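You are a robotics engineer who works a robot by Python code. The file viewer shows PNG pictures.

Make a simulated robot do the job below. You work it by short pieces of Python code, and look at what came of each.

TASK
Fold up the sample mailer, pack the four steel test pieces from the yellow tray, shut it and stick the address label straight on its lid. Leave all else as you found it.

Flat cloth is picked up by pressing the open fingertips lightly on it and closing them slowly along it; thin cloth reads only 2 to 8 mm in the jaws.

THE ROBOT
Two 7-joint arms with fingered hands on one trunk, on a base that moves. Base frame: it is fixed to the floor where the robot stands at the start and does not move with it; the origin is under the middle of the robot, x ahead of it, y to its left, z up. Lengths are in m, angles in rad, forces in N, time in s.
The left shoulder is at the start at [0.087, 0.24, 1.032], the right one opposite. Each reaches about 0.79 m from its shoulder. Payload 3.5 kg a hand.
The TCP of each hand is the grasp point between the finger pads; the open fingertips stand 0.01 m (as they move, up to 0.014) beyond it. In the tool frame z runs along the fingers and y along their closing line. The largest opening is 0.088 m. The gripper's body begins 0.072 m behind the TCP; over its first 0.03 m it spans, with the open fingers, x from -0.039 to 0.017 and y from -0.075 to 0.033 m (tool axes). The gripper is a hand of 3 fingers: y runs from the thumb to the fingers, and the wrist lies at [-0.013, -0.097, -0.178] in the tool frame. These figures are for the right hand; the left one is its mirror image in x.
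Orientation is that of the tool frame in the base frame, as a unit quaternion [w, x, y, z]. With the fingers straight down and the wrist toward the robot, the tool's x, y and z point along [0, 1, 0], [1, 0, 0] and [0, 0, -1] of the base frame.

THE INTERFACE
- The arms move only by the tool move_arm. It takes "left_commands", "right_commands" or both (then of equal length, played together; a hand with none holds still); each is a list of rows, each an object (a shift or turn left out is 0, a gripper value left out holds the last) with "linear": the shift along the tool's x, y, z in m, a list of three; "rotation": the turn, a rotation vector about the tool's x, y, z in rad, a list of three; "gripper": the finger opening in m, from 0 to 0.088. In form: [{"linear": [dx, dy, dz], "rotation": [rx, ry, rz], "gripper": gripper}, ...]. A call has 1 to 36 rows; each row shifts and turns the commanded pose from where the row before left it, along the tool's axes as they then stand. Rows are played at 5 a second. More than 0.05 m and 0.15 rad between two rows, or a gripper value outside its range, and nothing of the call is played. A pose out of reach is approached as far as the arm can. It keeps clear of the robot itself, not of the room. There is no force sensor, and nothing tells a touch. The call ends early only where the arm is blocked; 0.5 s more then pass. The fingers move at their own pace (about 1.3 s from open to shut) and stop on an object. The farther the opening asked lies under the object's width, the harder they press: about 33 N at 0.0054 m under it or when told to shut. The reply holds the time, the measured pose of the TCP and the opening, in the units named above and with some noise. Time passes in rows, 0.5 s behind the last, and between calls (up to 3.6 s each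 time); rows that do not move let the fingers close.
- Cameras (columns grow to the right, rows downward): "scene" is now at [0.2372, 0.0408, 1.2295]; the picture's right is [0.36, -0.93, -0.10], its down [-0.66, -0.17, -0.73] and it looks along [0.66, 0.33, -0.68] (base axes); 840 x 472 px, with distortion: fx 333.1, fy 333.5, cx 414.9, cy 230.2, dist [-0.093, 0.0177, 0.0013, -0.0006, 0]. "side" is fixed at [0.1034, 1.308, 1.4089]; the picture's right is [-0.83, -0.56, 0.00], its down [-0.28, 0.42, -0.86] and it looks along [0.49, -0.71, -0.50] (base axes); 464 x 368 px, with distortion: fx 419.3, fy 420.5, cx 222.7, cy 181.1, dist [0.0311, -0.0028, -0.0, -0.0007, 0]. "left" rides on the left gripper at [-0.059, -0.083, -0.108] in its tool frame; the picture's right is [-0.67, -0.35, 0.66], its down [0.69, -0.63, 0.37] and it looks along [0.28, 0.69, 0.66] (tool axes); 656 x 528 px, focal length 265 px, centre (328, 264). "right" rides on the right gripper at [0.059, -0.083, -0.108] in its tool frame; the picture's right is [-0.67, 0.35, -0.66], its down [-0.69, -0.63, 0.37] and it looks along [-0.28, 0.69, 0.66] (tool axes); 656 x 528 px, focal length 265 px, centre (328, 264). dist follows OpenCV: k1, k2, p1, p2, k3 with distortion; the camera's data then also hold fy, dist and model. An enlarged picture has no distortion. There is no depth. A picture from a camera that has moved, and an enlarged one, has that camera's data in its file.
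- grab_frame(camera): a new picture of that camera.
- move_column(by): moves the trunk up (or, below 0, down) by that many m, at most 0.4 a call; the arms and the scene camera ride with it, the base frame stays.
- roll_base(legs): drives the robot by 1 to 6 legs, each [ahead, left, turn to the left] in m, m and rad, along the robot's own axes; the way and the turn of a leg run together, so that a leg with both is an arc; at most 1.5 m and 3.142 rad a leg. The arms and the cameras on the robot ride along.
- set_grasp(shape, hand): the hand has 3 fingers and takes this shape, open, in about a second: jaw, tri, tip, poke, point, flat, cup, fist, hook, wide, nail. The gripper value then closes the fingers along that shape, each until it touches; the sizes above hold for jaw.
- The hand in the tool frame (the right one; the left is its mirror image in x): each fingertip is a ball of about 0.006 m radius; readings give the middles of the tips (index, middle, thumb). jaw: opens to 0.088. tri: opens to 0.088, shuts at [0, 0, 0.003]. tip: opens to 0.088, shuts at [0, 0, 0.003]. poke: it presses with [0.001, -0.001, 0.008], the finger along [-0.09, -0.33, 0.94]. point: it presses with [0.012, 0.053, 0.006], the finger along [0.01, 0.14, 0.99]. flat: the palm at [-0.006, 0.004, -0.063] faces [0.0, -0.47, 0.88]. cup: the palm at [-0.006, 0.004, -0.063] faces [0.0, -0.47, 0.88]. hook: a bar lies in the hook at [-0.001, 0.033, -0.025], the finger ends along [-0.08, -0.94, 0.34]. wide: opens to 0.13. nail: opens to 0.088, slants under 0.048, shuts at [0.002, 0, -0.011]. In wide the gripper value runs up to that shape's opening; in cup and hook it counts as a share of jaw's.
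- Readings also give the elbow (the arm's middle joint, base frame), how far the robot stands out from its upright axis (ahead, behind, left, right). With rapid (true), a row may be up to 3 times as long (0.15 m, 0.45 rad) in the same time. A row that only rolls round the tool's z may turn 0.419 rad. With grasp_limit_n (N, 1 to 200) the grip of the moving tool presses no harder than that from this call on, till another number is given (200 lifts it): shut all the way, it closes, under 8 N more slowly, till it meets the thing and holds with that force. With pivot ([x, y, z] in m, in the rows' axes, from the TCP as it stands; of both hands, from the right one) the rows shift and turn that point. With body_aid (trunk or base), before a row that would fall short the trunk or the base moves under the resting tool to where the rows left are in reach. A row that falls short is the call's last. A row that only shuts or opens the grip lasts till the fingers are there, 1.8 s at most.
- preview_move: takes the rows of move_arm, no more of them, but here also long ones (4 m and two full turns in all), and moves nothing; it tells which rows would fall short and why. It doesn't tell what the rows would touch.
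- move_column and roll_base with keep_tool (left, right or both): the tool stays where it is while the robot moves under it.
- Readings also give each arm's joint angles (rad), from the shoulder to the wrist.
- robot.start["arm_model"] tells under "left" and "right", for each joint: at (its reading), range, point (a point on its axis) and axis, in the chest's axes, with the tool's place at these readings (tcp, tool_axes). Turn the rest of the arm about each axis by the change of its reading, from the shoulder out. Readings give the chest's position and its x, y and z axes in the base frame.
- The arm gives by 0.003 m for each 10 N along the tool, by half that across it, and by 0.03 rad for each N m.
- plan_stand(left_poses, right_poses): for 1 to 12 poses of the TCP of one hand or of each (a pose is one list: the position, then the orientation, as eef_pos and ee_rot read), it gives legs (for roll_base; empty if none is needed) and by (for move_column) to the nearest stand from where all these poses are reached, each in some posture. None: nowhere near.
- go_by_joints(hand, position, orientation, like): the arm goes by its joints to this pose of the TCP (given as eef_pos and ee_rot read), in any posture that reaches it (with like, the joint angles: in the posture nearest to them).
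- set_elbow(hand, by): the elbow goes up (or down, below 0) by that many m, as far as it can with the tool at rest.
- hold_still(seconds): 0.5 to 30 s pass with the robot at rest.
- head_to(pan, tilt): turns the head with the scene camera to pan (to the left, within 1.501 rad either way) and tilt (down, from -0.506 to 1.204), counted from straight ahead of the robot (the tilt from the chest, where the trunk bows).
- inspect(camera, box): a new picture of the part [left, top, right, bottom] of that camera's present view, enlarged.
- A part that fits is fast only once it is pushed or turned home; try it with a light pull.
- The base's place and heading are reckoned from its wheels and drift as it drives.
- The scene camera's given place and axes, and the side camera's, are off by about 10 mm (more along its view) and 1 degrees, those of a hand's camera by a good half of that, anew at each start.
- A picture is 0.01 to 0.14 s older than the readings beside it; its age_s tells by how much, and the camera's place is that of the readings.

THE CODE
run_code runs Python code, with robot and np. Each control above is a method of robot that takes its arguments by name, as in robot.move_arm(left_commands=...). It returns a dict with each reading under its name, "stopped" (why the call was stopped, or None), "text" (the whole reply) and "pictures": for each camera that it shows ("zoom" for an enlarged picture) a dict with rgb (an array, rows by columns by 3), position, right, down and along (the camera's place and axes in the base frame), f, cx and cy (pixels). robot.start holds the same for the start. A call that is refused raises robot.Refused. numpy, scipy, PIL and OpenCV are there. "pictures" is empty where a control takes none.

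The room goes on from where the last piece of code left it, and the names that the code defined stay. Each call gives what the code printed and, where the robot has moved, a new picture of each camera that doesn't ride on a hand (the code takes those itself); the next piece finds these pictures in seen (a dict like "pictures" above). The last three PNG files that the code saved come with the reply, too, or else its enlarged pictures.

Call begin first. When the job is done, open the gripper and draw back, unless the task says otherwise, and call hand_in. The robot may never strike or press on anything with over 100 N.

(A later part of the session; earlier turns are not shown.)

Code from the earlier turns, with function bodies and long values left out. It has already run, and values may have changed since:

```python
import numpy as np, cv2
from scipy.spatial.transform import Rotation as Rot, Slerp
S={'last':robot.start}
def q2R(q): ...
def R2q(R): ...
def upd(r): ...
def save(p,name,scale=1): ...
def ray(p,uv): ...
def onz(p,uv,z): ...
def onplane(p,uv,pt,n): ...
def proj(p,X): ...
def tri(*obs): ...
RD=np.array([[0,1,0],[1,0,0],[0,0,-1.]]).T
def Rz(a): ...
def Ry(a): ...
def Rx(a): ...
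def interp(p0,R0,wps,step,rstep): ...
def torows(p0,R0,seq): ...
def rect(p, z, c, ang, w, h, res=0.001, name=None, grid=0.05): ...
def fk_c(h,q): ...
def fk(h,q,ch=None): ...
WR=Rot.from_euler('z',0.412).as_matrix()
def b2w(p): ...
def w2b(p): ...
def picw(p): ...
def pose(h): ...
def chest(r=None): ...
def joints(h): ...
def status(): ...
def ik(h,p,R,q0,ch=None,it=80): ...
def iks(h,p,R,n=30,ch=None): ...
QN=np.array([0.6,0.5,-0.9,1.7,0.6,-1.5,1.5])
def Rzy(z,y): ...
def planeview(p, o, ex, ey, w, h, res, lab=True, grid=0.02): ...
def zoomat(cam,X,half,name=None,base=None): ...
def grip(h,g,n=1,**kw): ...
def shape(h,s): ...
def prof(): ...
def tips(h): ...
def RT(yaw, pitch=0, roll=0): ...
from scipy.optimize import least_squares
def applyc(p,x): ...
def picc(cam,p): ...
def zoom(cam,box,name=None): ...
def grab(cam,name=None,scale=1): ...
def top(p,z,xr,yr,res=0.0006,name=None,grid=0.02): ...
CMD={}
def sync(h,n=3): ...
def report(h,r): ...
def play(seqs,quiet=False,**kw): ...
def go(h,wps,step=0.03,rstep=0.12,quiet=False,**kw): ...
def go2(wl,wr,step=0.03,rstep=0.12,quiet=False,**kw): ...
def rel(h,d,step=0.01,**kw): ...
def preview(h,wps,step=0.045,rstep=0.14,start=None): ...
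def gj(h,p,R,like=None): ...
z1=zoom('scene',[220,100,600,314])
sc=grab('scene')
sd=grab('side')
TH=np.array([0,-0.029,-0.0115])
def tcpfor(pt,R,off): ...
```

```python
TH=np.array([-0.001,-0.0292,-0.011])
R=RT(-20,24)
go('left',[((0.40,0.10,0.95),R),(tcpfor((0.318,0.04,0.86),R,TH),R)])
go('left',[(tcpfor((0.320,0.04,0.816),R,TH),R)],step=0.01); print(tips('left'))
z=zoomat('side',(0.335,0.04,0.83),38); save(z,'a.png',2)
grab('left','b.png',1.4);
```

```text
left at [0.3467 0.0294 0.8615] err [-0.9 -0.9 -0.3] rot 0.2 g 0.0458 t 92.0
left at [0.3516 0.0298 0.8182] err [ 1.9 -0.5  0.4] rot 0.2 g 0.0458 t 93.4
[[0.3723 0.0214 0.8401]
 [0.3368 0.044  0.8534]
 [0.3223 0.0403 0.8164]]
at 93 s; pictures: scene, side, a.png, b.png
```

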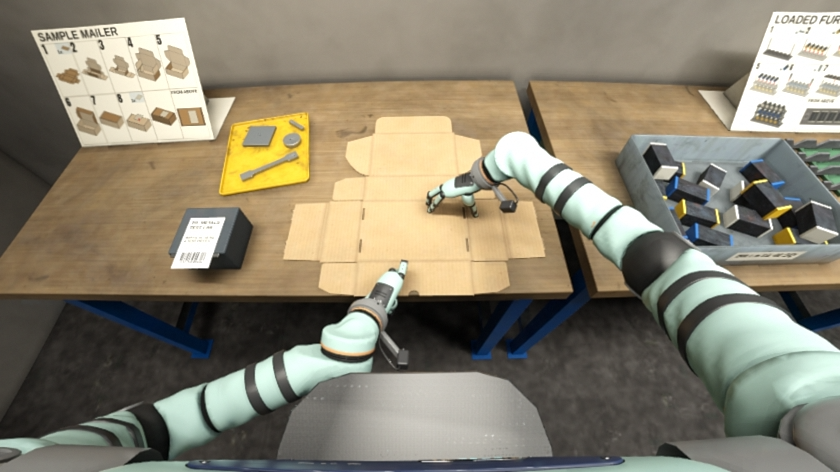

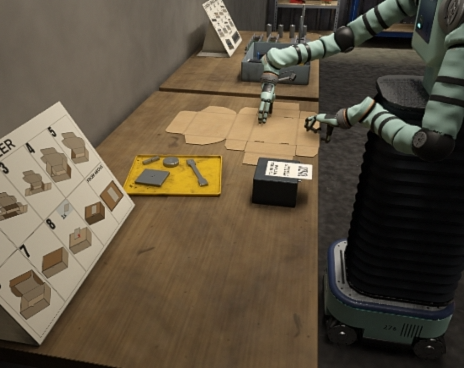

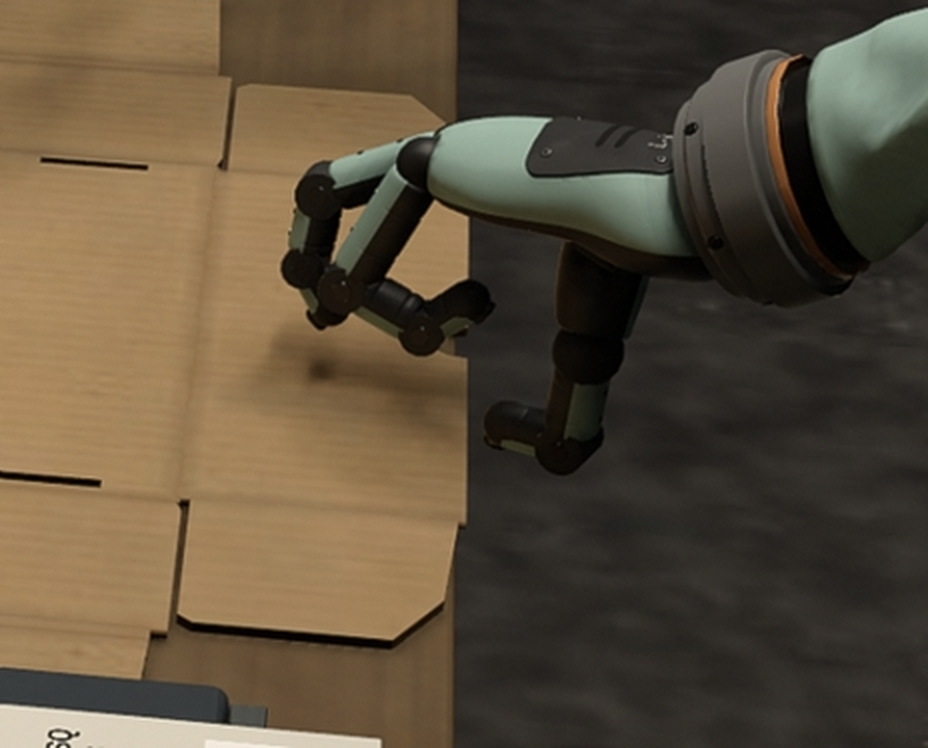

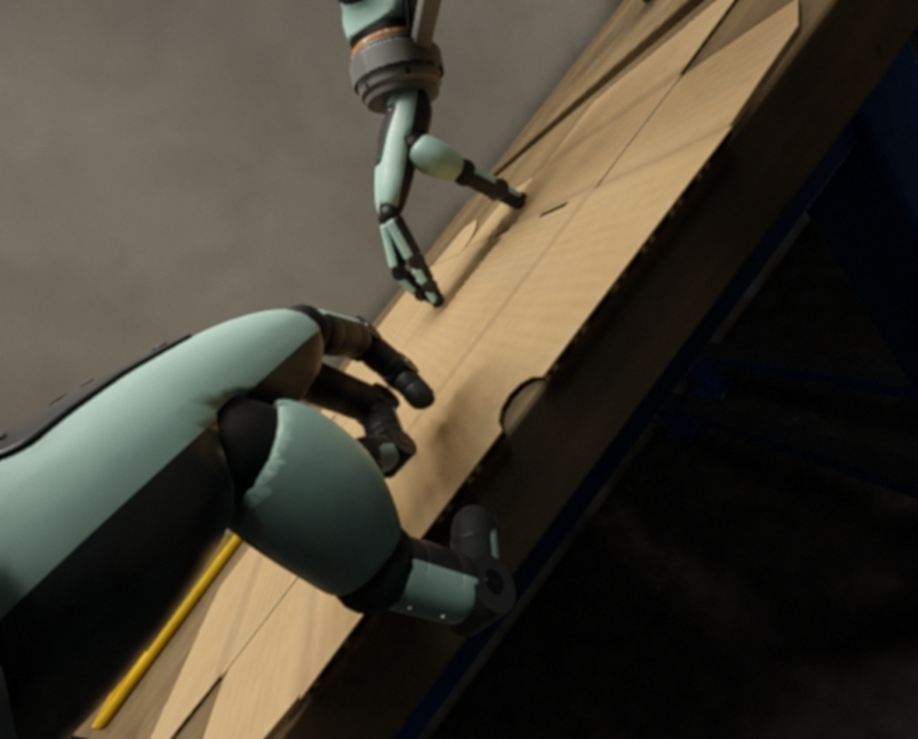

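```python
def tipgo(h,pts,off,R=None,step=0.008,**kw):
    R=CMD[h][1] if R is None else R
    return go(h,[(tcpfor(p,R,off),R) for p in pts],step=step,**kw)
def arcF(th,r,y=0.04,H=(0.408,0.8215),o=0.0075):
    t=np.radians(th); return (H[0]-r*np.cos(t)-o*np.sin(t),y,H[1]+r*np.sin(t)-o*np.cos(t))
tipgo('left',[(0.322,0.04,0.811),(0.3285,0.04,0.811),(0.3285,0.04,0.826),(0.334,0.04,0.831),(0.342,0.04,0.835)],TH,step=0.004)
z=zoomat('side',(0.38,0.04,0.84),45); save(z,'a.png',2)
print(tips('left'))
```

```text
left at [0.3711 0.0318 0.8358] err [-0.5  1.5 -1. ] rot 0.2 g 0.0462 t 96.4
[[0.3918 0.0234 0.8577]
 [0.3563 0.0459 0.871 ]
 [0.3412 0.0425 0.8331]]
at 96 s; pictures: scene, side, a.png
```

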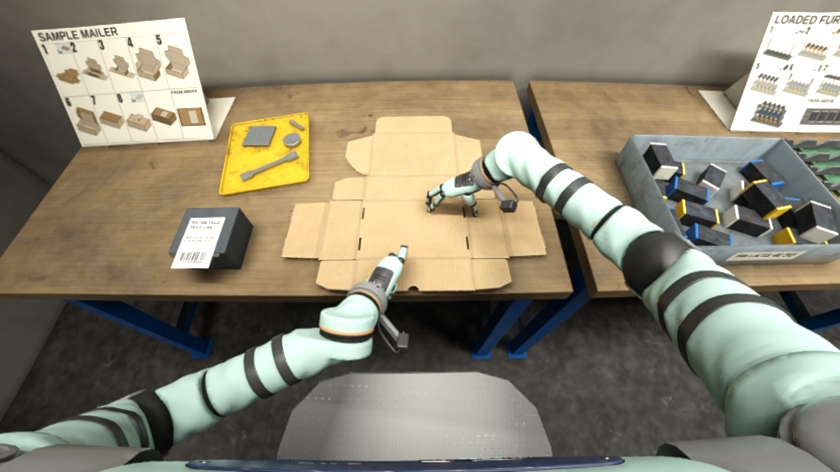

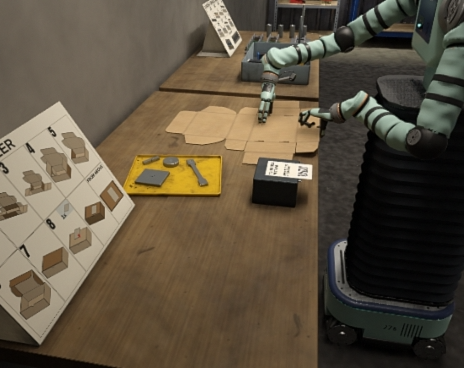

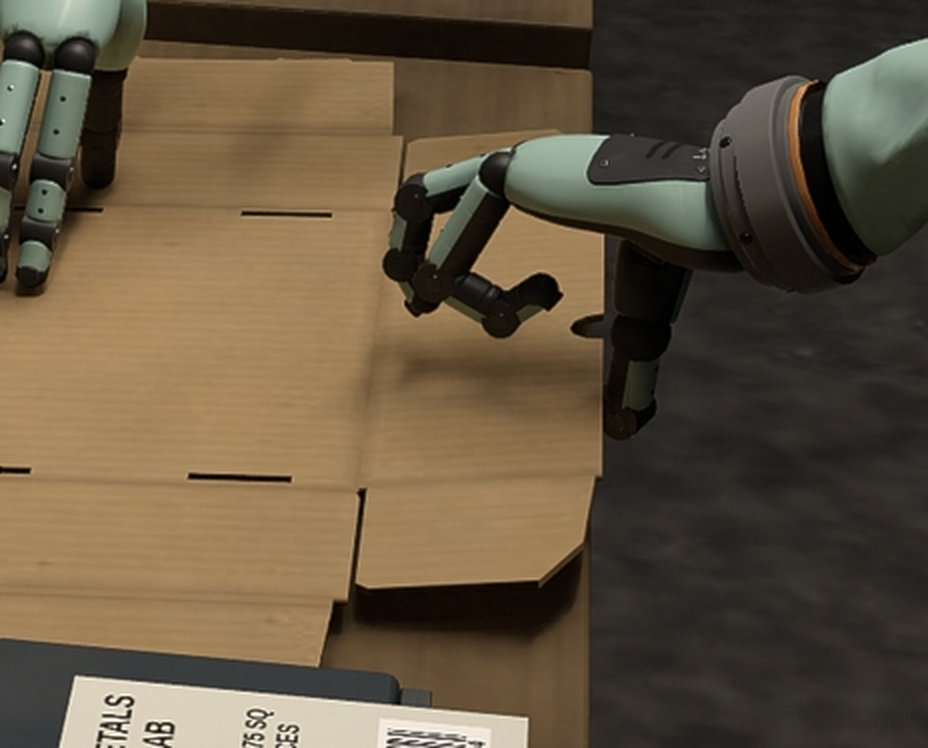

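```python
report('right',S['last']); print(tips('right'))
z2=zoom('side',[200,70,340,181]); a=top(z2,0.823,(0.30,0.66),(-0.30,0.30),name='a.png')
z1=zoom('scene',[260,140,570,314]); b=top(z1,0.823,(0.30,0.66),(-0.30,0.30),name='b.png')
grab('right','c.png',1.4);
```

```text
right at [ 0.5232 -0.085   0.8338] err [ 1.2 -0.   5.8] rot 0.9 g 0.082 t 96.4
[[ 0.5279 -0.0357  0.8323]
 [ 0.5418 -0.0384  0.8303]
 [ 0.514  -0.135   0.8323]]
at 96 s; pictures: a.png, b.png, c.png
```

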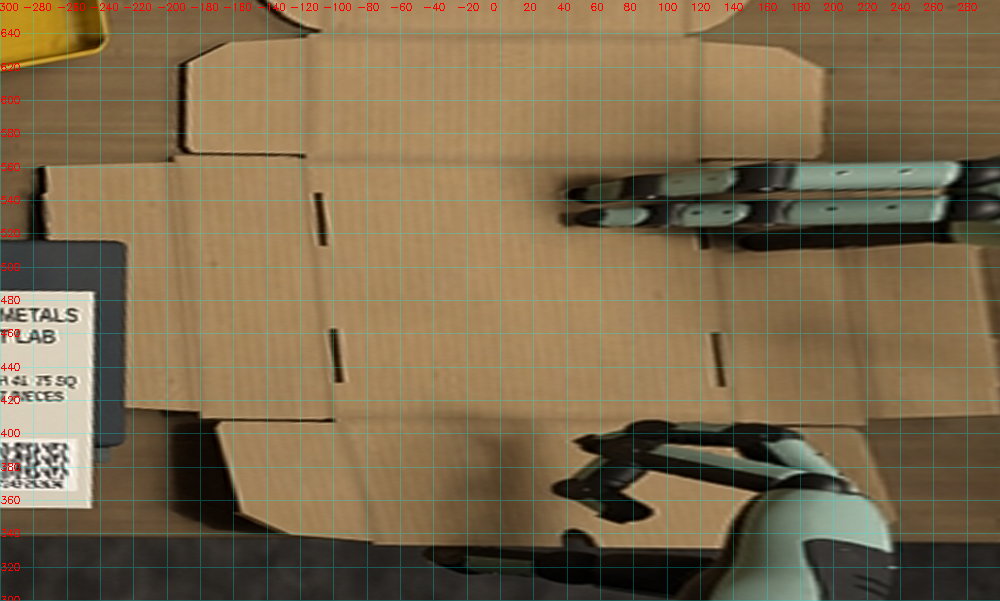

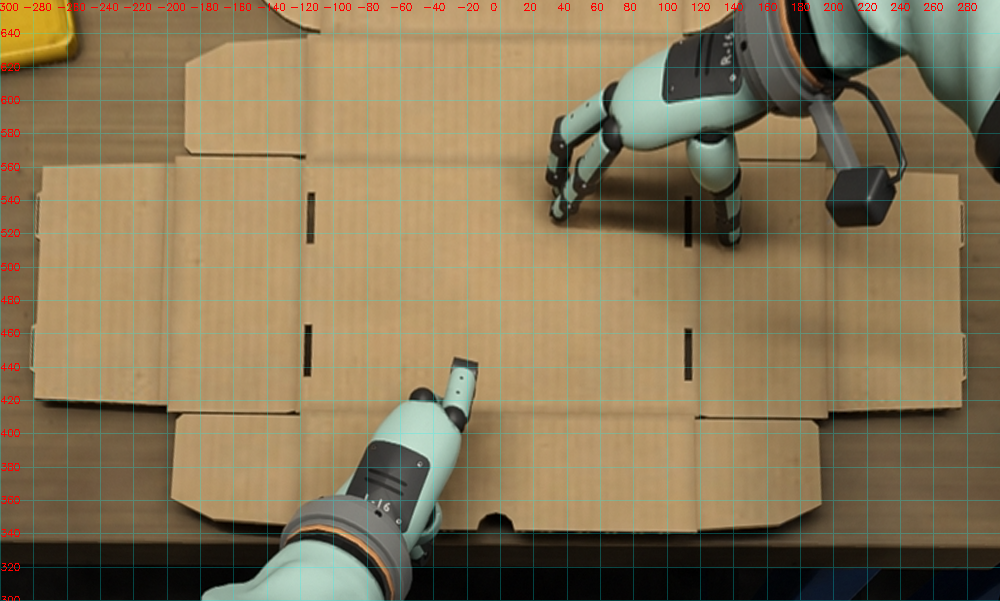

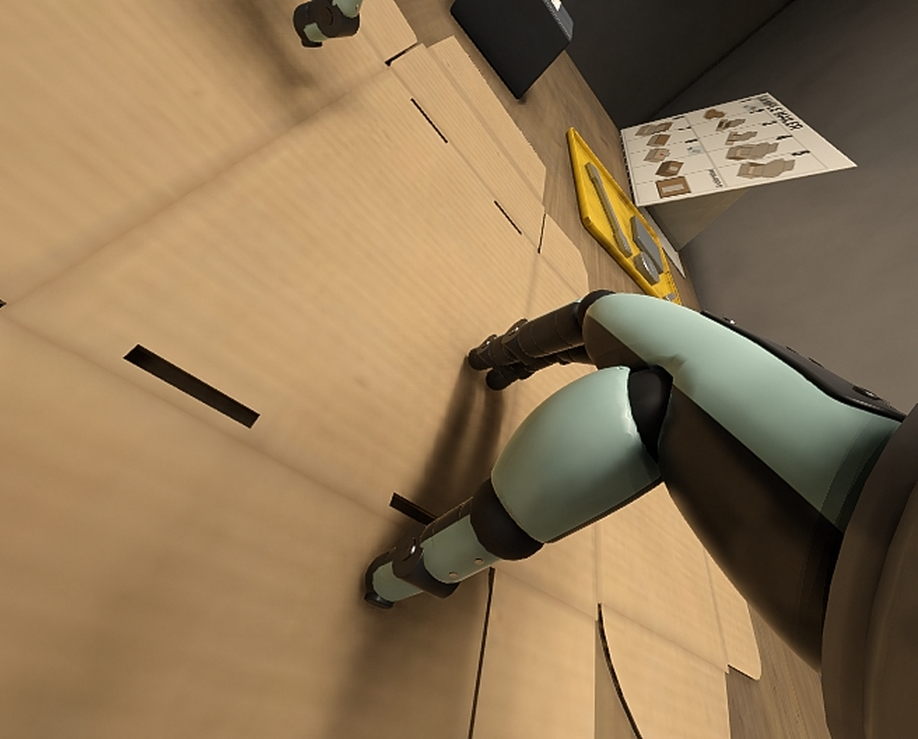

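```python
rel('right',[0,0,0.025]); 
go('right',[((0.468,-0.085,0.853),RT(85,0))])
go('right',[((0.468,-0.085,0.827),None)],step=0.005); print(tips('right'))
tipgo('left',[arcF(t,0.066) for t in range(20,61,5)],TH,step=0.008); print(tips('left')); print(tips('right'))
z=zoomat('side',(0.40,0.04,0.85),50); save(z,'a.png',2)
```

```text
right at [ 0.5214 -0.0859  0.8546] err [-0.6 -0.9  1.6] rot 0.6 g 0.0821 t 97.4
right at [ 0.4662 -0.0876  0.854 ] err [-1.8 -2.6  1. ] rot 0.4 g 0.0821 t 98.2
right at [ 0.4669 -0.0866  0.832 ] err [-1.1 -1.6  5. ] rot 0.6 g 0.0819 t 100.0
[[ 0.4671 -0.0371  0.8302]
 [ 0.481  -0.0384  0.8289]
 [ 0.4623 -0.1359  0.8305]]
left at [0.399  0.0298 0.876 ] err [ 0.9 -0.5 -0.7] rot 0.2 g 0.0464 t 102.6
[[0.4197 0.0214 0.898 ]
 [0.3841 0.0441 0.9111]
 [0.369  0.0407 0.8732]]
[[ 0.4673 -0.036   0.8313]
 [ 0.4817 -0.036   0.8296]
 [ 0.4626 -0.1348  0.8311]]
at 103 s; pictures: scene, side, a.png
```

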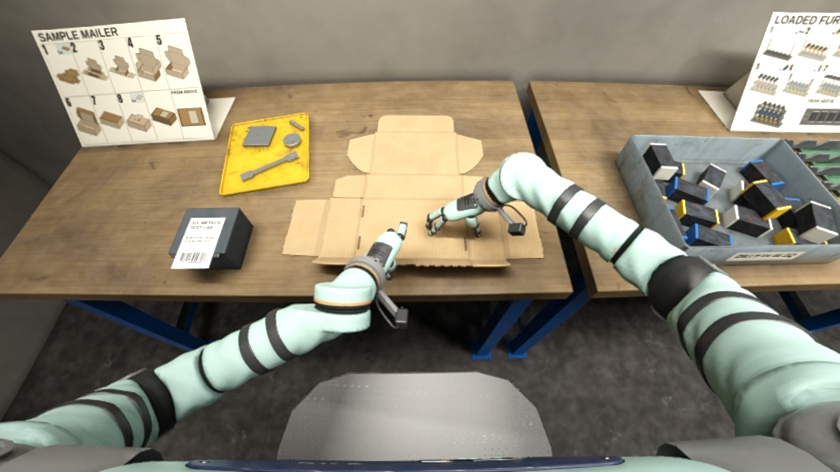

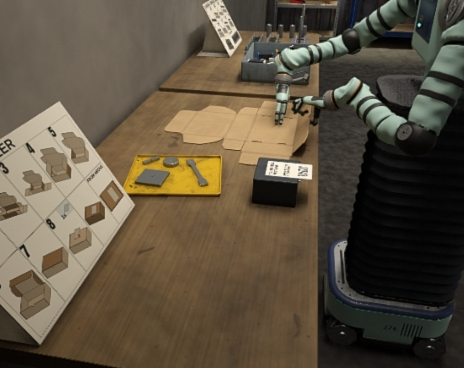

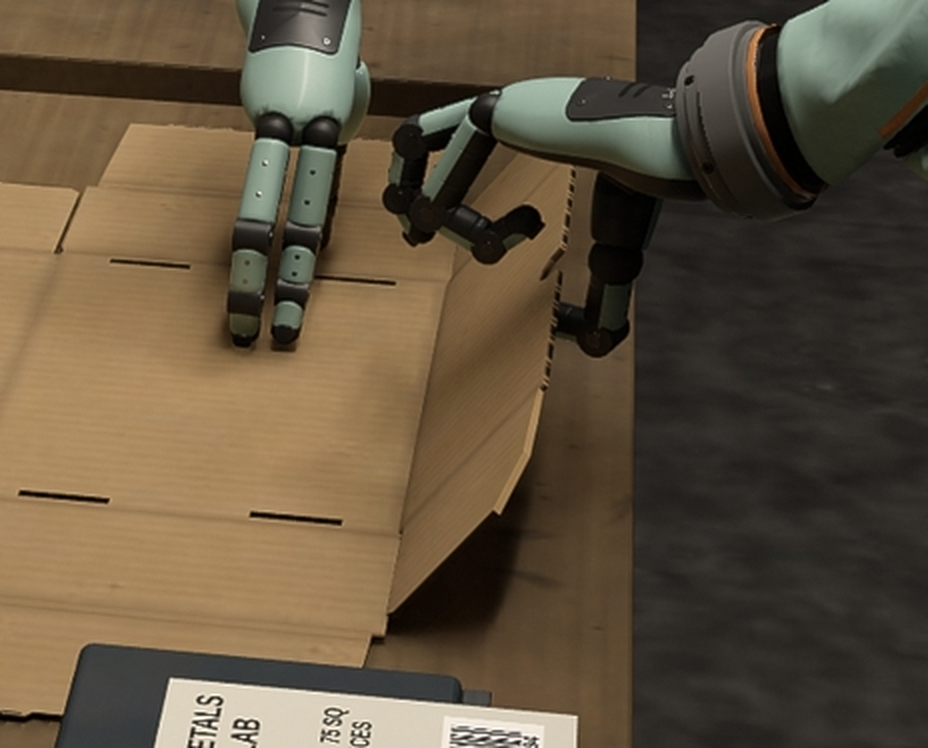

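```python
ZB=0.8215 # mid-plane of the flat board
A=0.0777; B=0.119
def mir(poly): return [(x,-y) for x,y in poly]
PAN={ # name:(parent, hinge point (flat coords), axis, polygon in flat coords)
 'base':(None,None,None,[(-A,-B),(-A,B),(A,B),(A,-B)]),
 'front':('base',(-A,0),(0,1,0),[(-A,-.1152),(-A,.1152),(-.1515,.1152),(-.1515,.0105),(-.143,.007),(-.1405,0),(-.143,-.007),(-.1515,-.0105),(-.1515,-.1152)]),
 'back':('base',(A,0),(0,-1,0),[(A,-.1152),(A,.1152),(.154,.1152),(.154,-.1152)]),
 'lid':('back',(.154,0),(0,-1,0),[(.154,-.1083),(.154,.1083),(.305,.1083),(.305,-.1083)]),
 'tuck':('lid',(.305,0),(0,-1,0),[(.305,-.104),(.305,.104),(.355,.104),(.368,.098),(.374,.085),(.374,-.085),(.368,-.098),(.355,-.104)]),
}
for n,s in(('L',1),('R',-1)):
    f=(lambda p:p) if s==1 else mir
    PAN['fe'+n]=('front',(0,.1152*s),(s,0,0),f([(-.081,.1152),(-.081,.186),(-.084,.1895),(-.133,.1895),(-.146,.164),(-.150,.1152)]))
    PAN['be'+n]=('back',(0,.1152*s),(s,0,0),f([(.081,.1152),(.081,.186),(.084,.1895),(.135,.1895),(.148,.164),(.151,.1152)]))
    PAN['so'+n]=('base',(0,B*s),(s,0,0),f([(-.079,B),(-.079,.194),(.079,.194),(.079,B)]))
    PAN['sr'+n]=('so'+n,(0,.194*s),(s,0,0),f([(-.075,.194),(-.075,.2005),(.075,.2005),(.075,.194)]))
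    PAN['si'+n]=('sr'+n,(0,.2005*s),(s,0,0),f([(-.075,.2005),(-.072,.274),(-.055,.274),(-.054,.2775),(-.028,.2775),(-.027,.274),(.027,.274),(.028,.2775),(.054,.2775),(.055,.274),(.072,.274),(.075,.2005)]))
    PAN['df'+n]=('lid',(0,.1083*s),(s,0,0),f([(.156,.1083),(.158,.122),(.166,.135),(.183,.151),(.220,.1743),(.275,.1743),(.298,.1083)]))
ST={k:0. for k in PAN if k!='base'}; ST.update(x=0.4843,y=-0.0005,yaw=-0.4)
def frames(st):
    F={}
    def fr(n):
        if n in F: return F[n]
        par,hp,ax,_=PAN[n]
        if par is None: F[n]=(Rz(st['yaw']),np.array([st['x'],st['y'],ZB]))
        else:
            Rp,tp=fr(par); Ri=Rot.from_rotvec(np.array(ax,float)*np.radians(st[n])).as_matrix(); h=np.array([hp[0],hp[1],0])
            F[n]=(Rp@Ri,Rp@(h-Ri@h)+tp)
        return F[n]
    for n in PAN: fr(n)
    return F
def ppt(n,xy,off=0,st=None,**kw):
    s=dict(st or ST); s.update(kw); R,t=frames(s)[n]; return R@np.array([xy[0],xy[1],off])+t
def bw(x,y,z=0): return Rz(ST['yaw'])@np.array([x,y,0])+np.array([ST['x'],ST['y'],z])
SLOTS=[[(x0,s*.1107),(x1,s*.1107),(x1,s*.1155),(x0,s*.1155)] for s in(1,-1) for x0,x1 in((-.0565,-.025),(.0255,.057))]
def overlay(p,name=None,st=None,scale=1,only=None):
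    st=st or ST; F=frames(st); im=np.ascontiguousarray(p['rgb']).astype(np.uint8)
    if scale!=1: im=cv2.resize(im,None,fx=scale,fy=scale,interpolation=cv2.INTER_CUBIC)
    ov=im.copy()
    items=[(n,PAN[n][3],0) for n in PAN if only is None or n in only]+[('base',s,0.0015) for s in SLOTS]
    for n,poly,o in items:
        R,t=F[n]; P=np.array([[x,y,o] for x,y in poly]); P=np.concatenate([np.linspace(P[i],P[(i+1)%len(P)],6) for i in range(len(P))])@R.T+t
        if ((P-p['position'])@p['along']).min()<0.02: continue
        uv=(proj(p,P)+0.5)*scale-0.5
        cv2.polylines(ov,[np.round(uv*16).astype(np.int32)],True,(0,255,255) if n!='base' else (255,0,255),1,cv2.LINE_AA,4)
    im=cv2.addWeighted(im,0.45,ov,0.55,0)
    if name: save(im,name)
    return im
def fit(keys,obs,verbose=True):
    # obs: (pic, panel, flat xy, uv)
    def res(x):
        s=dict(ST); s.update(zip(keys,x)); F=frames(s); r=[]
        for p,n,xy,uv in obs:
            X=F[n][0]@np.array([xy[0],xy[1],xy[2] if len(xy)>2 else 0])+F[n][1]
            r+=list((proj(p,X)[0]-np.array(uv))*((X-p['position'])@p['along'])/p['f']*1000)
        return r
    s=least_squares(res,[ST[k] for k in keys],x_scale=[0.001 if k in'xy' else 1 for k in keys])
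    ST.update(zip(keys,[float(v) for v in s.x]))
    if verbose: print({k:round(ST[k],4) for k in keys},'res mm',np.round(s.fun,1))
def slotfit(p,verbose=True):
    # find dark slots in a rectified view and fit x,y,yaw
    res=0.0005; xr=(ST['x']-0.1,ST['x']+0.1); yr=(ST['y']-0.16,ST['y']+0.16)
    im=top(p,0.823,xr,yr,res=res,grid=0).astype(float).mean(2)
    bg=cv2.medianBlur(im.astype(np.uint8),31).astype(float); m=(im<bg*0.72).astype(np.uint8)
    n,lab,stt,cen=cv2.connectedComponentsWithStats(m); P=[];Q=[]
    for i in range(1,n):
        x,y,w,h,a=stt[i]
        if 56<h<72 and w<22 and a>250:
            W=np.array([xr[1]-cen[i][1]*res,yr[1]-cen[i][0]*res]); C=[np.mean(s,0) for s in SLOTS]
            d=[np.linalg.norm(bw(*c)[:2]-W) for c in C]; k=int(np.argmin(d))
            if d[k]<0.03: P.append(C[k]);Q.append(W)
    P=np.array(P);Q=np.array(Q)
    if len(P)<2: print('slots found',len(P),Q); return
    a=P-P.mean(0);b=Q-Q.mean(0); yaw=np.degrees(np.arctan2((a[:,0]*b[:,1]-a[:,1]*b[:,0]).sum(),(a*b).sum()))
    t=Q.mean(0)-Rz(yaw)[:2,:2]@P.mean(0); ST.update(x=float(t[0]),y=float(t[1]),yaw=float(yaw))
    if verbose: print('slots',len(P),t,round(yaw,2))
PV={}
def look(ov=True,fitslots=True,sb=(240,95,600,300),db=(190,50,340,170)):
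    PV['a']=a=zoom('scene',sb); PV['b']=b=zoom('side',db)
    if fitslots: slotfit(a)
    if ov: overlay(a,'a.png',scale=1.25); overlay(b,'b.png',scale=2)
    else: save(a,'a.png',1.25); save(b,'b.png',2)
ST['front']=55
look()
```

```text
slots 3 [0.4898 0.0031] -2.05
at 103 s; pictures: a.png, b.png
```

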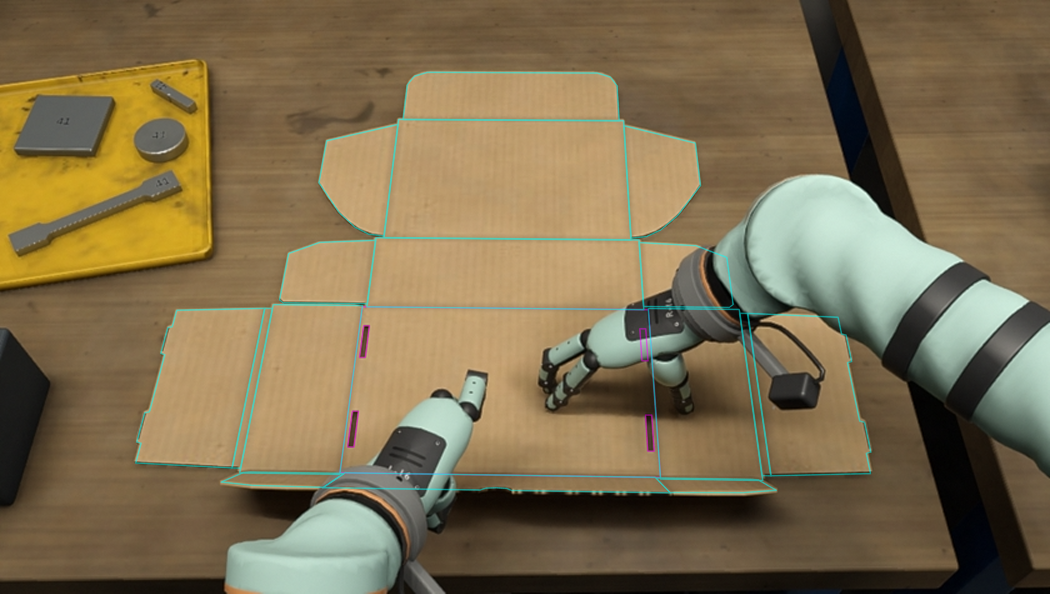

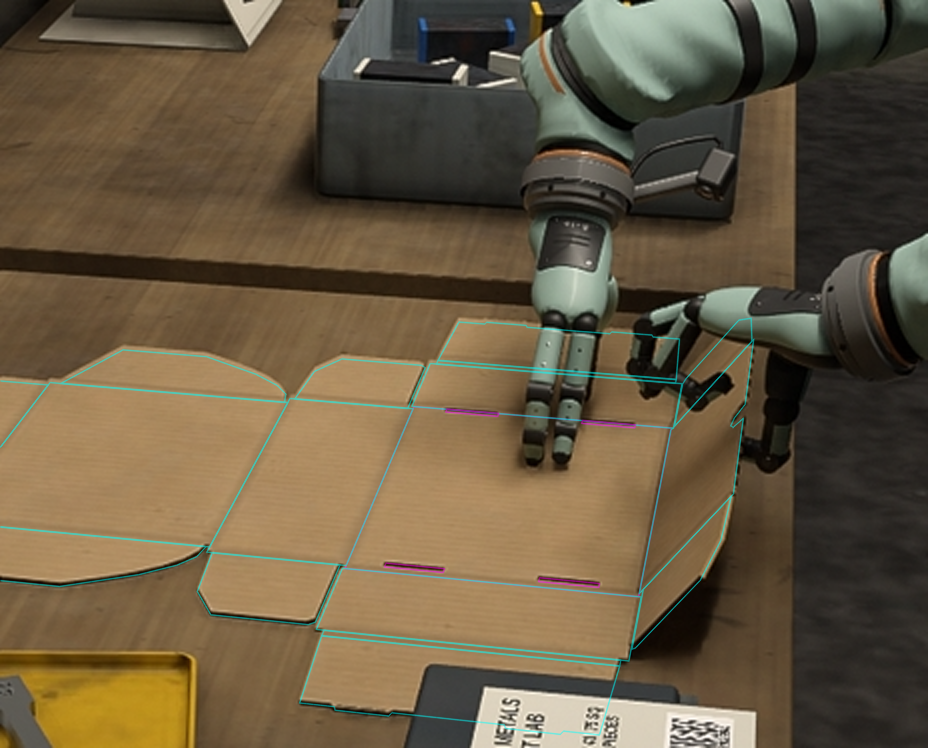

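```python
def aF(t,r=0.064): return ppt('front',(-A-r,0.04),-0.0075,front=t)
tipgo('left',[aF(t) for t in range(60,116,5)],TH,step=0.008); print(tips('left'))
ST['front']=115; b=zoom('side',(240,80,340,160)); overlay(b,'c.png',scale=2)
tipgo('left',[aF(t) for t in range(110,59,-10)],TH,step=0.012)
ST['front']=90; look()
```

```text
left at [0.4622 0.035  0.8857] err [-1.2 -0.4  1.2] rot 0.2 g 0.0464 t 105.7
[[0.4828 0.0267 0.9077]
 [0.4473 0.0493 0.9208]
 [0.4322 0.046  0.8829]]
left at [0.4056 0.036  0.8751] err [ 0.9 -1.5  0.1] rot 0.3 g 0.0469 t 107.4
slots 3 [0.4992 0.0042] -6.01
at 107 s; pictures: scene, side, c.png, a.png, b.png
```

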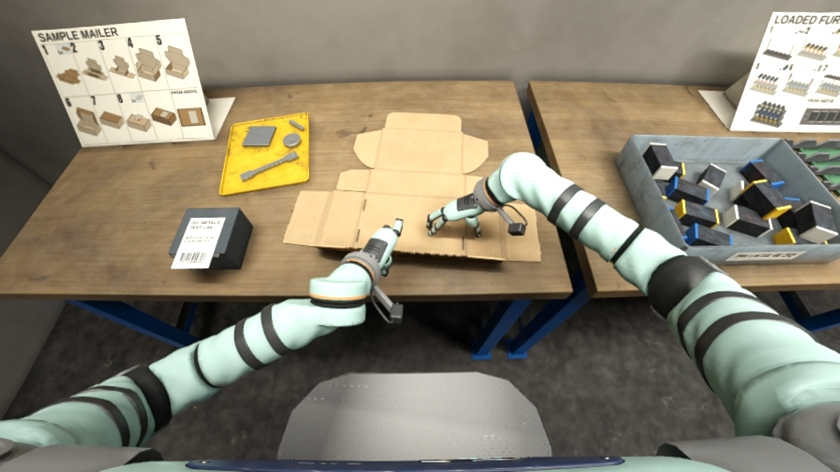

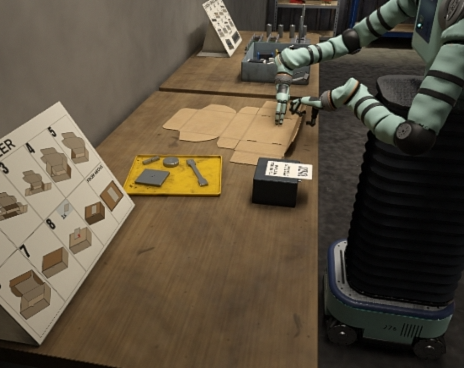

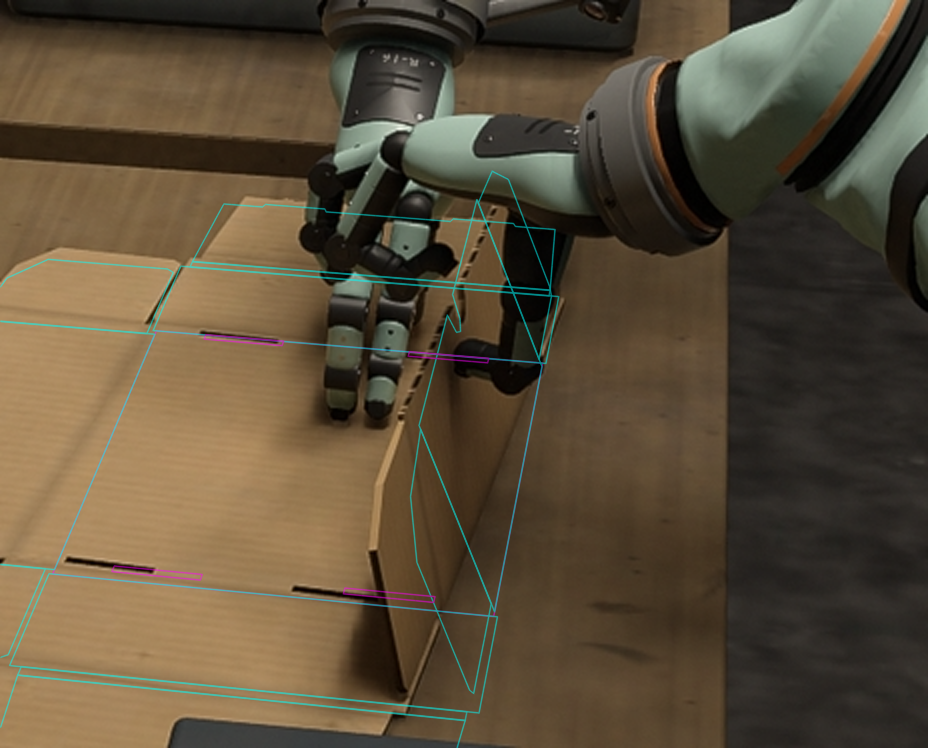

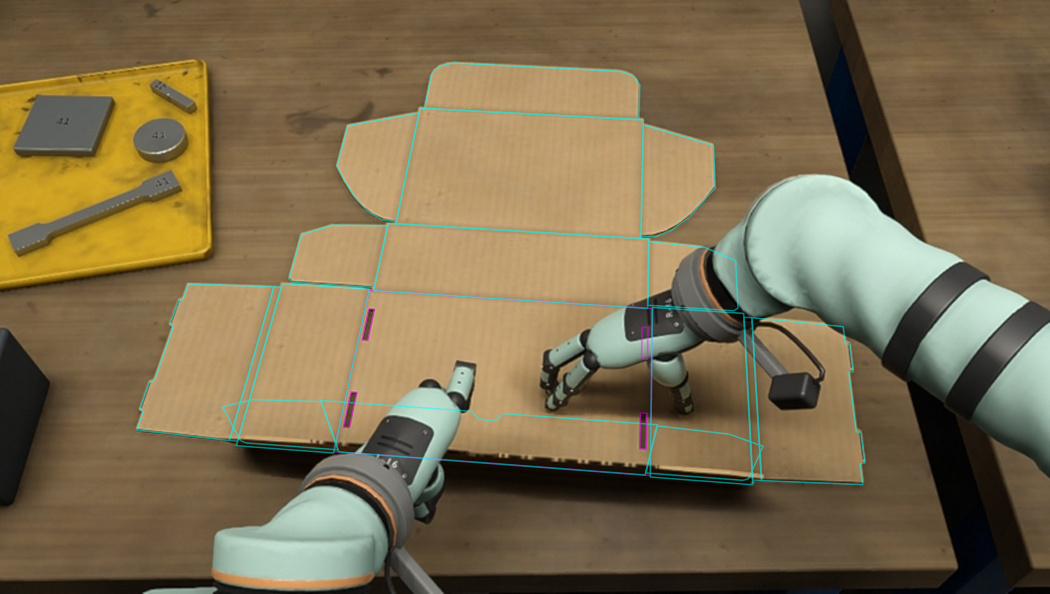

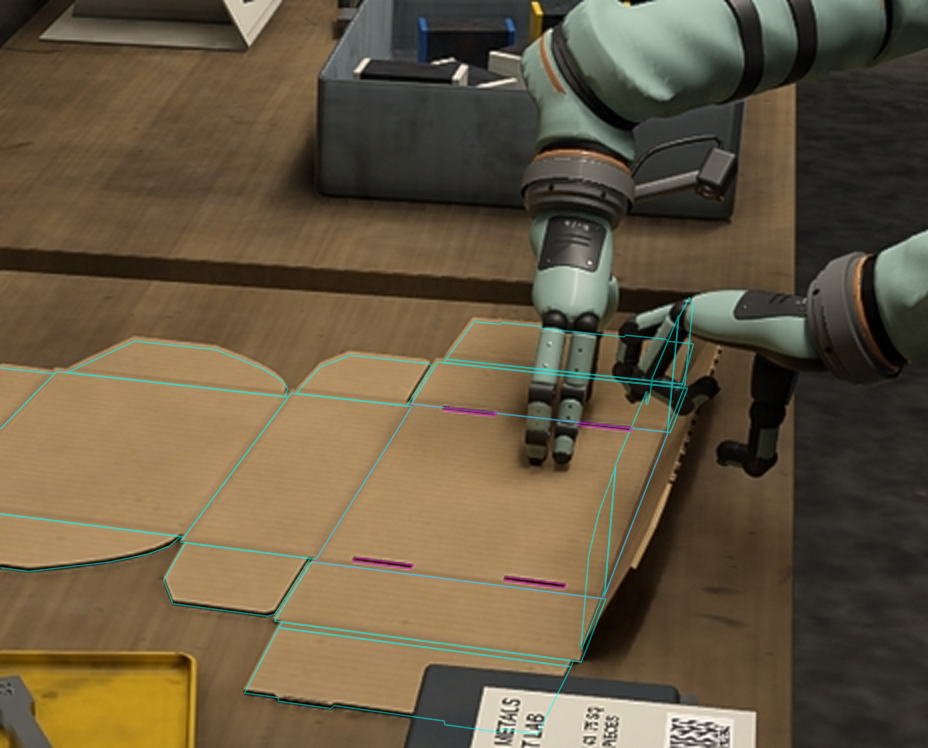

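```python
fit(['front'],[(PV['b'],'feL',(-.133,.1895),(635/2,568/2))])
rel('left',[-0.005,0,0.05],step=0.02)
rel('right',[0,0,0.025])
shape('left','poke')
Rr_=RT(80+ST['yaw'],0)
go('right',[(bw(0.042,0.01,0.853),Rr_)])
go('right',[(bw(0.042,0.01,0.826),None)],step=0.006); print(tips('right'))
look()
fit(['front'],[(PV['b'],'feL',(-.133,.1895),(635/2,568/2))])
print(S['last']['left_fingertips'])
```

```text
{'front': 65.5727} res mm [-0.7  1.2]
left at [0.3993 0.0381 0.9248] err [-0.4  0.6 -0.2] rot 0.3 g 0.0469 t 108.5
right at [ 0.4661 -0.0858  0.8524] err [-1.9 -0.8  0.4] rot 0.5 g 0.0826 t 109.6
right at [0.5409 0.0075 0.8544] err [-1.1 -2.2  1.4] rot 0.4 g 0.0826 t 112.8
right at [0.5414 0.0088 0.831 ] err [-0.5 -0.9  5. ] rot 0.6 g 0.0817 t 114.1
[[ 0.5509  0.0574  0.8291]
 [ 0.5658  0.0543  0.8286]
 [ 0.5277 -0.0387  0.8295]]
slots 3 [0.4994 0.0044] -5.93
{'front': 65.6383} res mm [-0.7  1.2]
[[-0.0028, -0.001, 0.002], [0.0065, -0.003, -0.0397], [-0.0059, -0.003, -0.0341]]
at 115 s; pictures: scene, side, a.png, b.png
```

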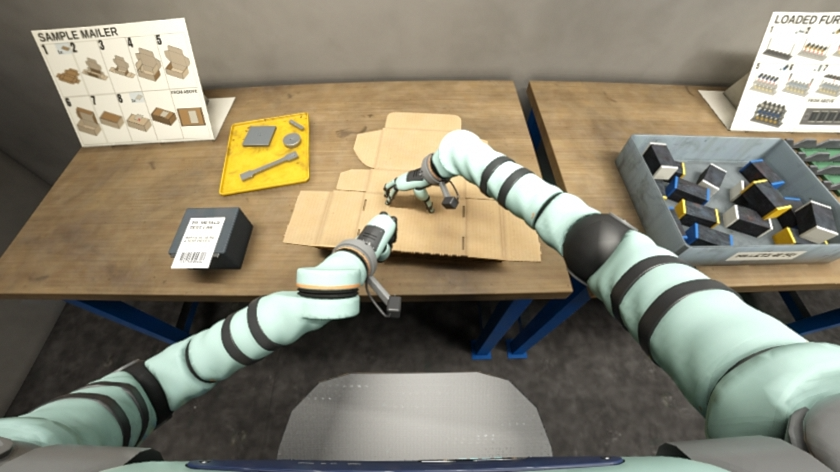

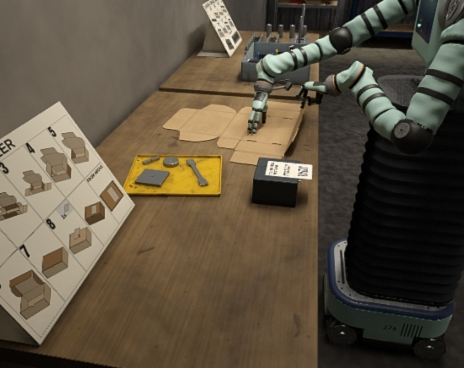

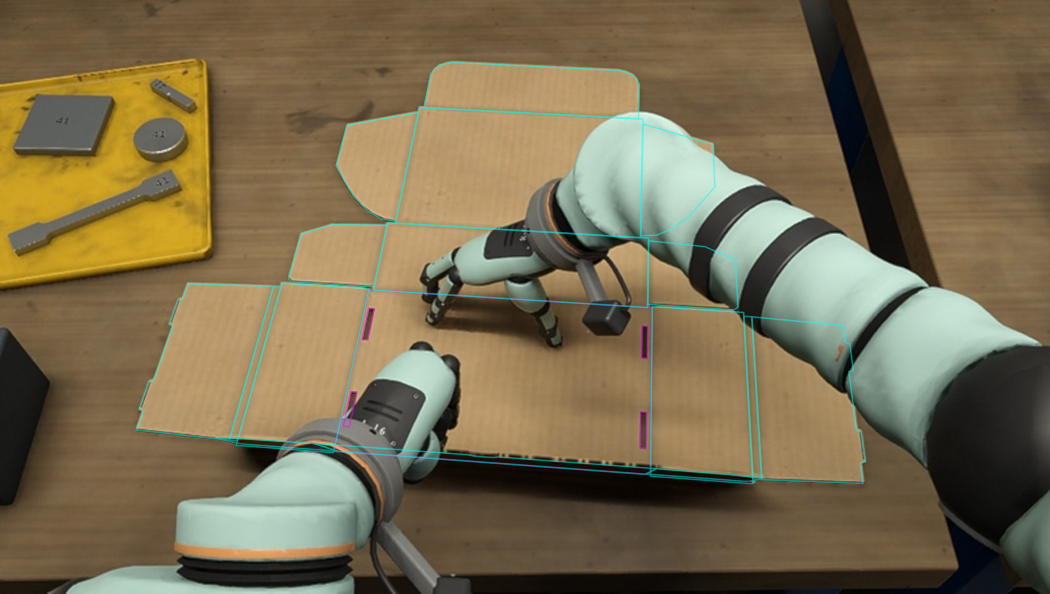

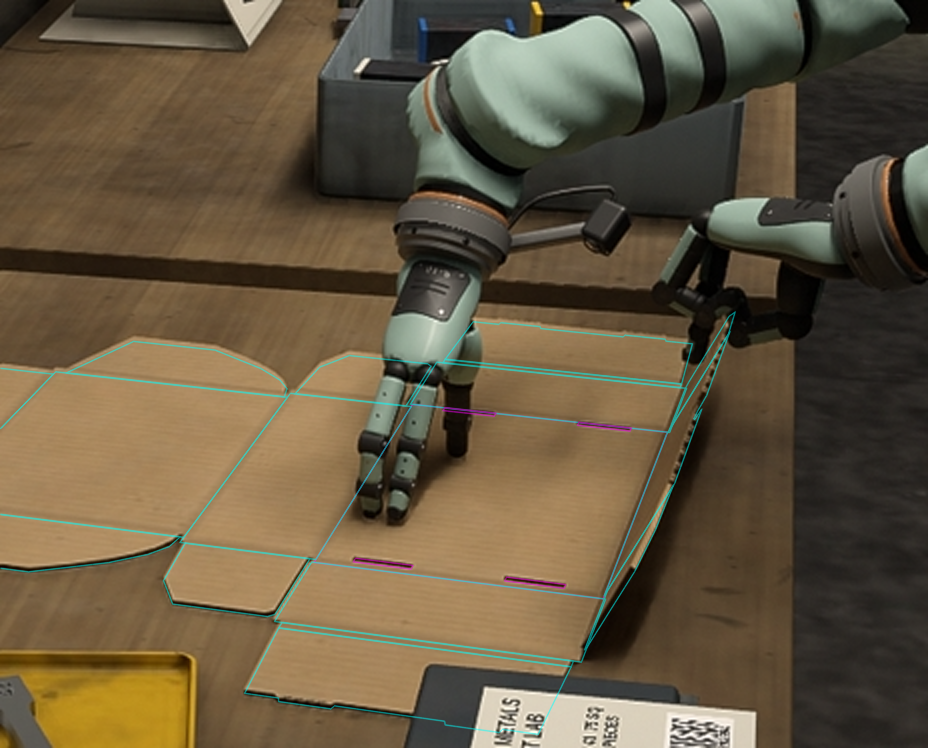

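```python
PK={'left':np.array([-0.002,-0.0005,0.0025]),'right':np.array([0.002,0.0003,0.003])}
R=RT(-35,38)
def aF(t,r=0.064): return ppt('front',(-A-r,0.024),-0.0075,front=t)
wp=[(tcpfor(aF(50)+[0,0,0.05],R,PK['left']),R),(tcpfor(aF(50),R,PK['left']),R)]
print(preview('left',wp+[(tcpfor(aF(130),R,PK['left']),R)]))
go('left',wp,step=0.02)
tipgo('left',[aF(t) for t in range(55,134,6)],PK['left'],step=0.008); print(tips('left')[0])
a=zoom('scene',(240,95,600,300)); slotfit(a)
ST['front']=133; b=zoom('side',(240,80,340,160)); overlay(b,'c.png',scale=2)
tipgo('left',[aF(t) for t in range(125,69,-10)],PK['left'],step=0.012)
ST['front']=90; look()
```

```text
every row is in reach
left at [0.3773 0.0426 0.8663] err [-0.9 -0.8 -1.7] rot 0.3 g 0.0 t 116.5
left at [0.4616 0.0356 0.8765] err [-1.2  1.   0.8] rot 0.3 g 0.0 t 119.7
[0.4608 0.0339 0.8742]
slots 2 [0.5011 0.0063] -5.91
left at [0.4032 0.0435 0.8835] err [ 0.3  0.6 -0.2] rot 0.3 g 0.0 t 121.5
slots 2 [0.5013 0.0063] -5.99
at 122 s; pictures: scene, side, c.png, a.png, b.png
```

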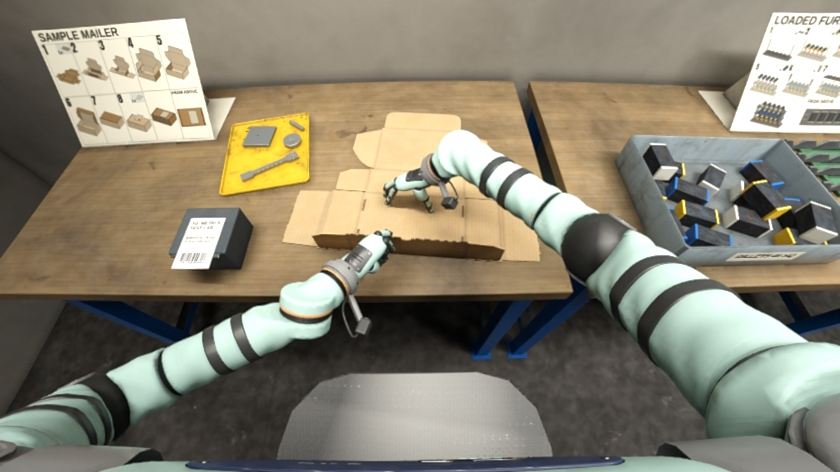

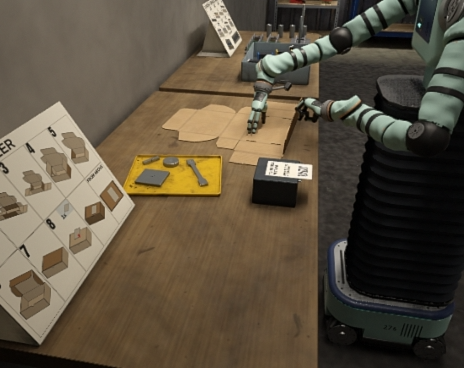

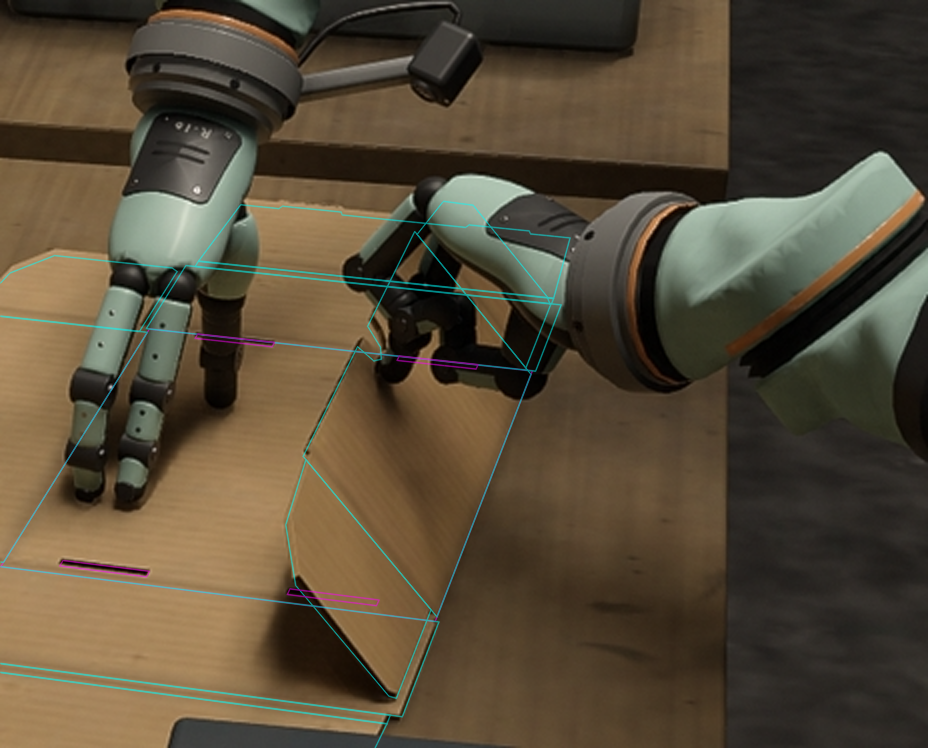

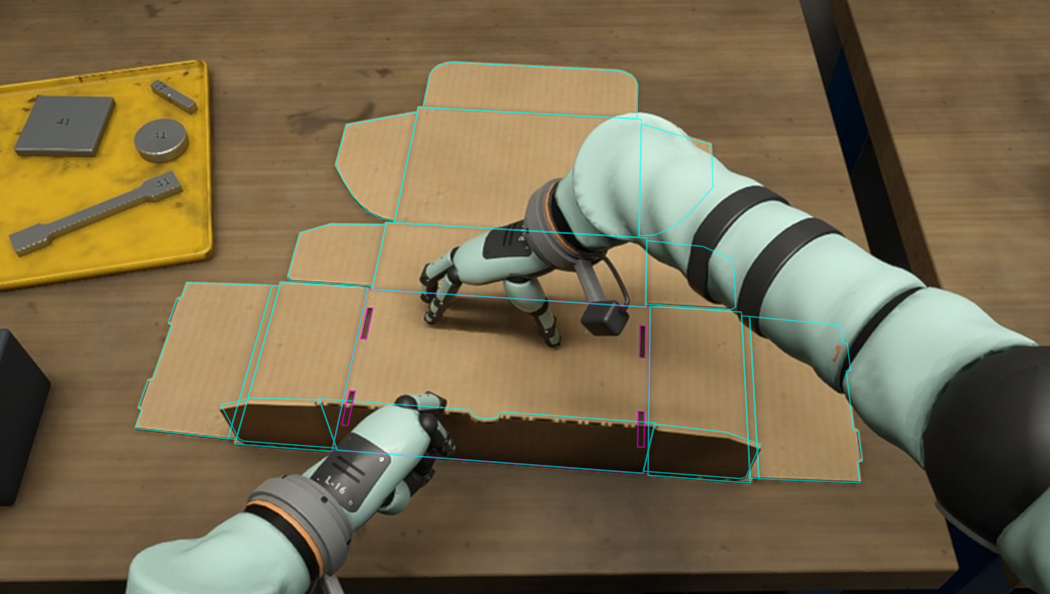

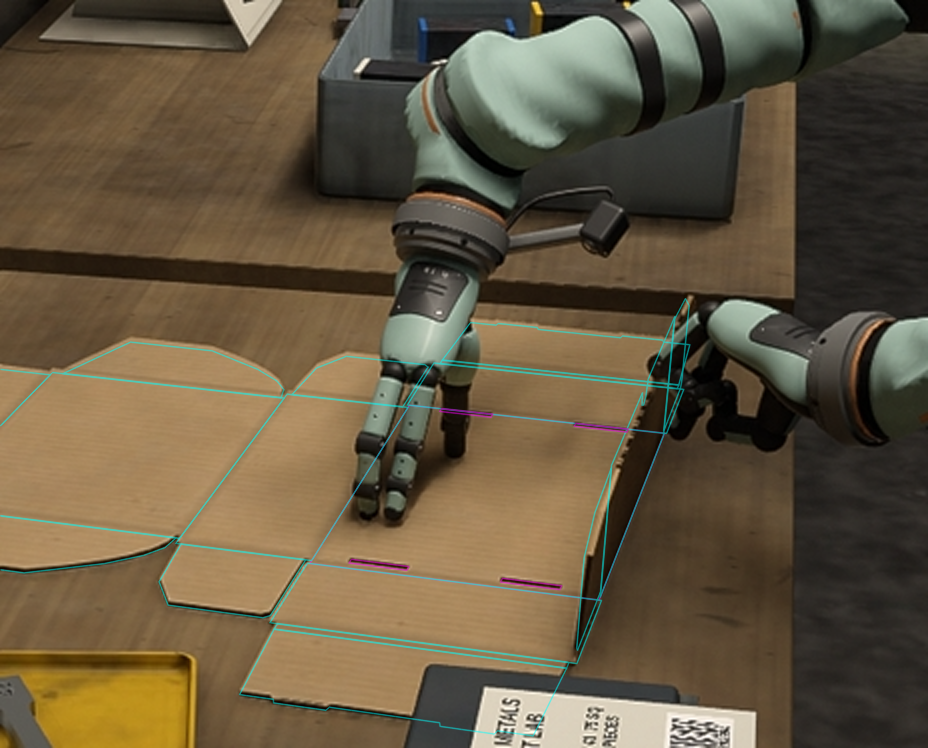

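```python
ST['front']=89
go('left',[((0.37,0.10,0.95),RT(-35,25)),((0.40,0.25,1.02),RT(-35,10))])
rel('right',[0,0,0.02])
R=RT(87-3,0,16)
go('right',[(bw(-0.045,0.0,0.845),R)],step=0.02); print(tips('right'))
print(preview('right',[((0.362,0.0,0.840),RT(87,0,16))]))
go('right',[((0.425,0.005,0.840),R),((0.40,0.003,0.840),RT(87,0,16)),((0.362,0.0,0.840),RT(87,0,16))],step=0.007); print(tips('right'))
go('right',[((0.39,0.0,0.845),None),((0.41,-0.02,0.94),None),((0.43,-0.25,1.0),RT(45,0,0))])
ST.update(x=0.43,y=0,yaw=0); look(sb=(240,110,600,315))
```

```text
left at [0.3985 0.2503 1.0196] err [-1.5  0.3 -0.4] rot 0.2 g 0.0 t 124.6
right at [0.5408 0.0093 0.8468] err [-1.2 -0.4  0.8] rot 0.5 g 0.0823 t 125.6
right at [0.4566 0.0101 0.8452] err [ 0.  -0.9  0.2] rot 0.4 g 0.0823 t 127.1
[[ 0.457   0.0597  0.844 ]
 [ 0.4696  0.0596  0.8396]
 [ 0.451  -0.0391  0.8444]]
every row is in reach
right at [0.3626 0.0015 0.8403] err [0.6 1.5 0.3] rot 0.6 g 0.0816 t 130.5
[[ 0.3596  0.0495  0.8387]
 [ 0.3732  0.0515  0.8345]
 [ 0.3596 -0.0479  0.8397]]
right at [ 0.4282 -0.2492  1.0026] err [-1.8  0.8  2.6] rot 0.5 g 0.082 t 134.0
slots 2 [0.4321 0.0068] -0.43
at 136 s; pictures: scene, side, a.png, b.png
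```

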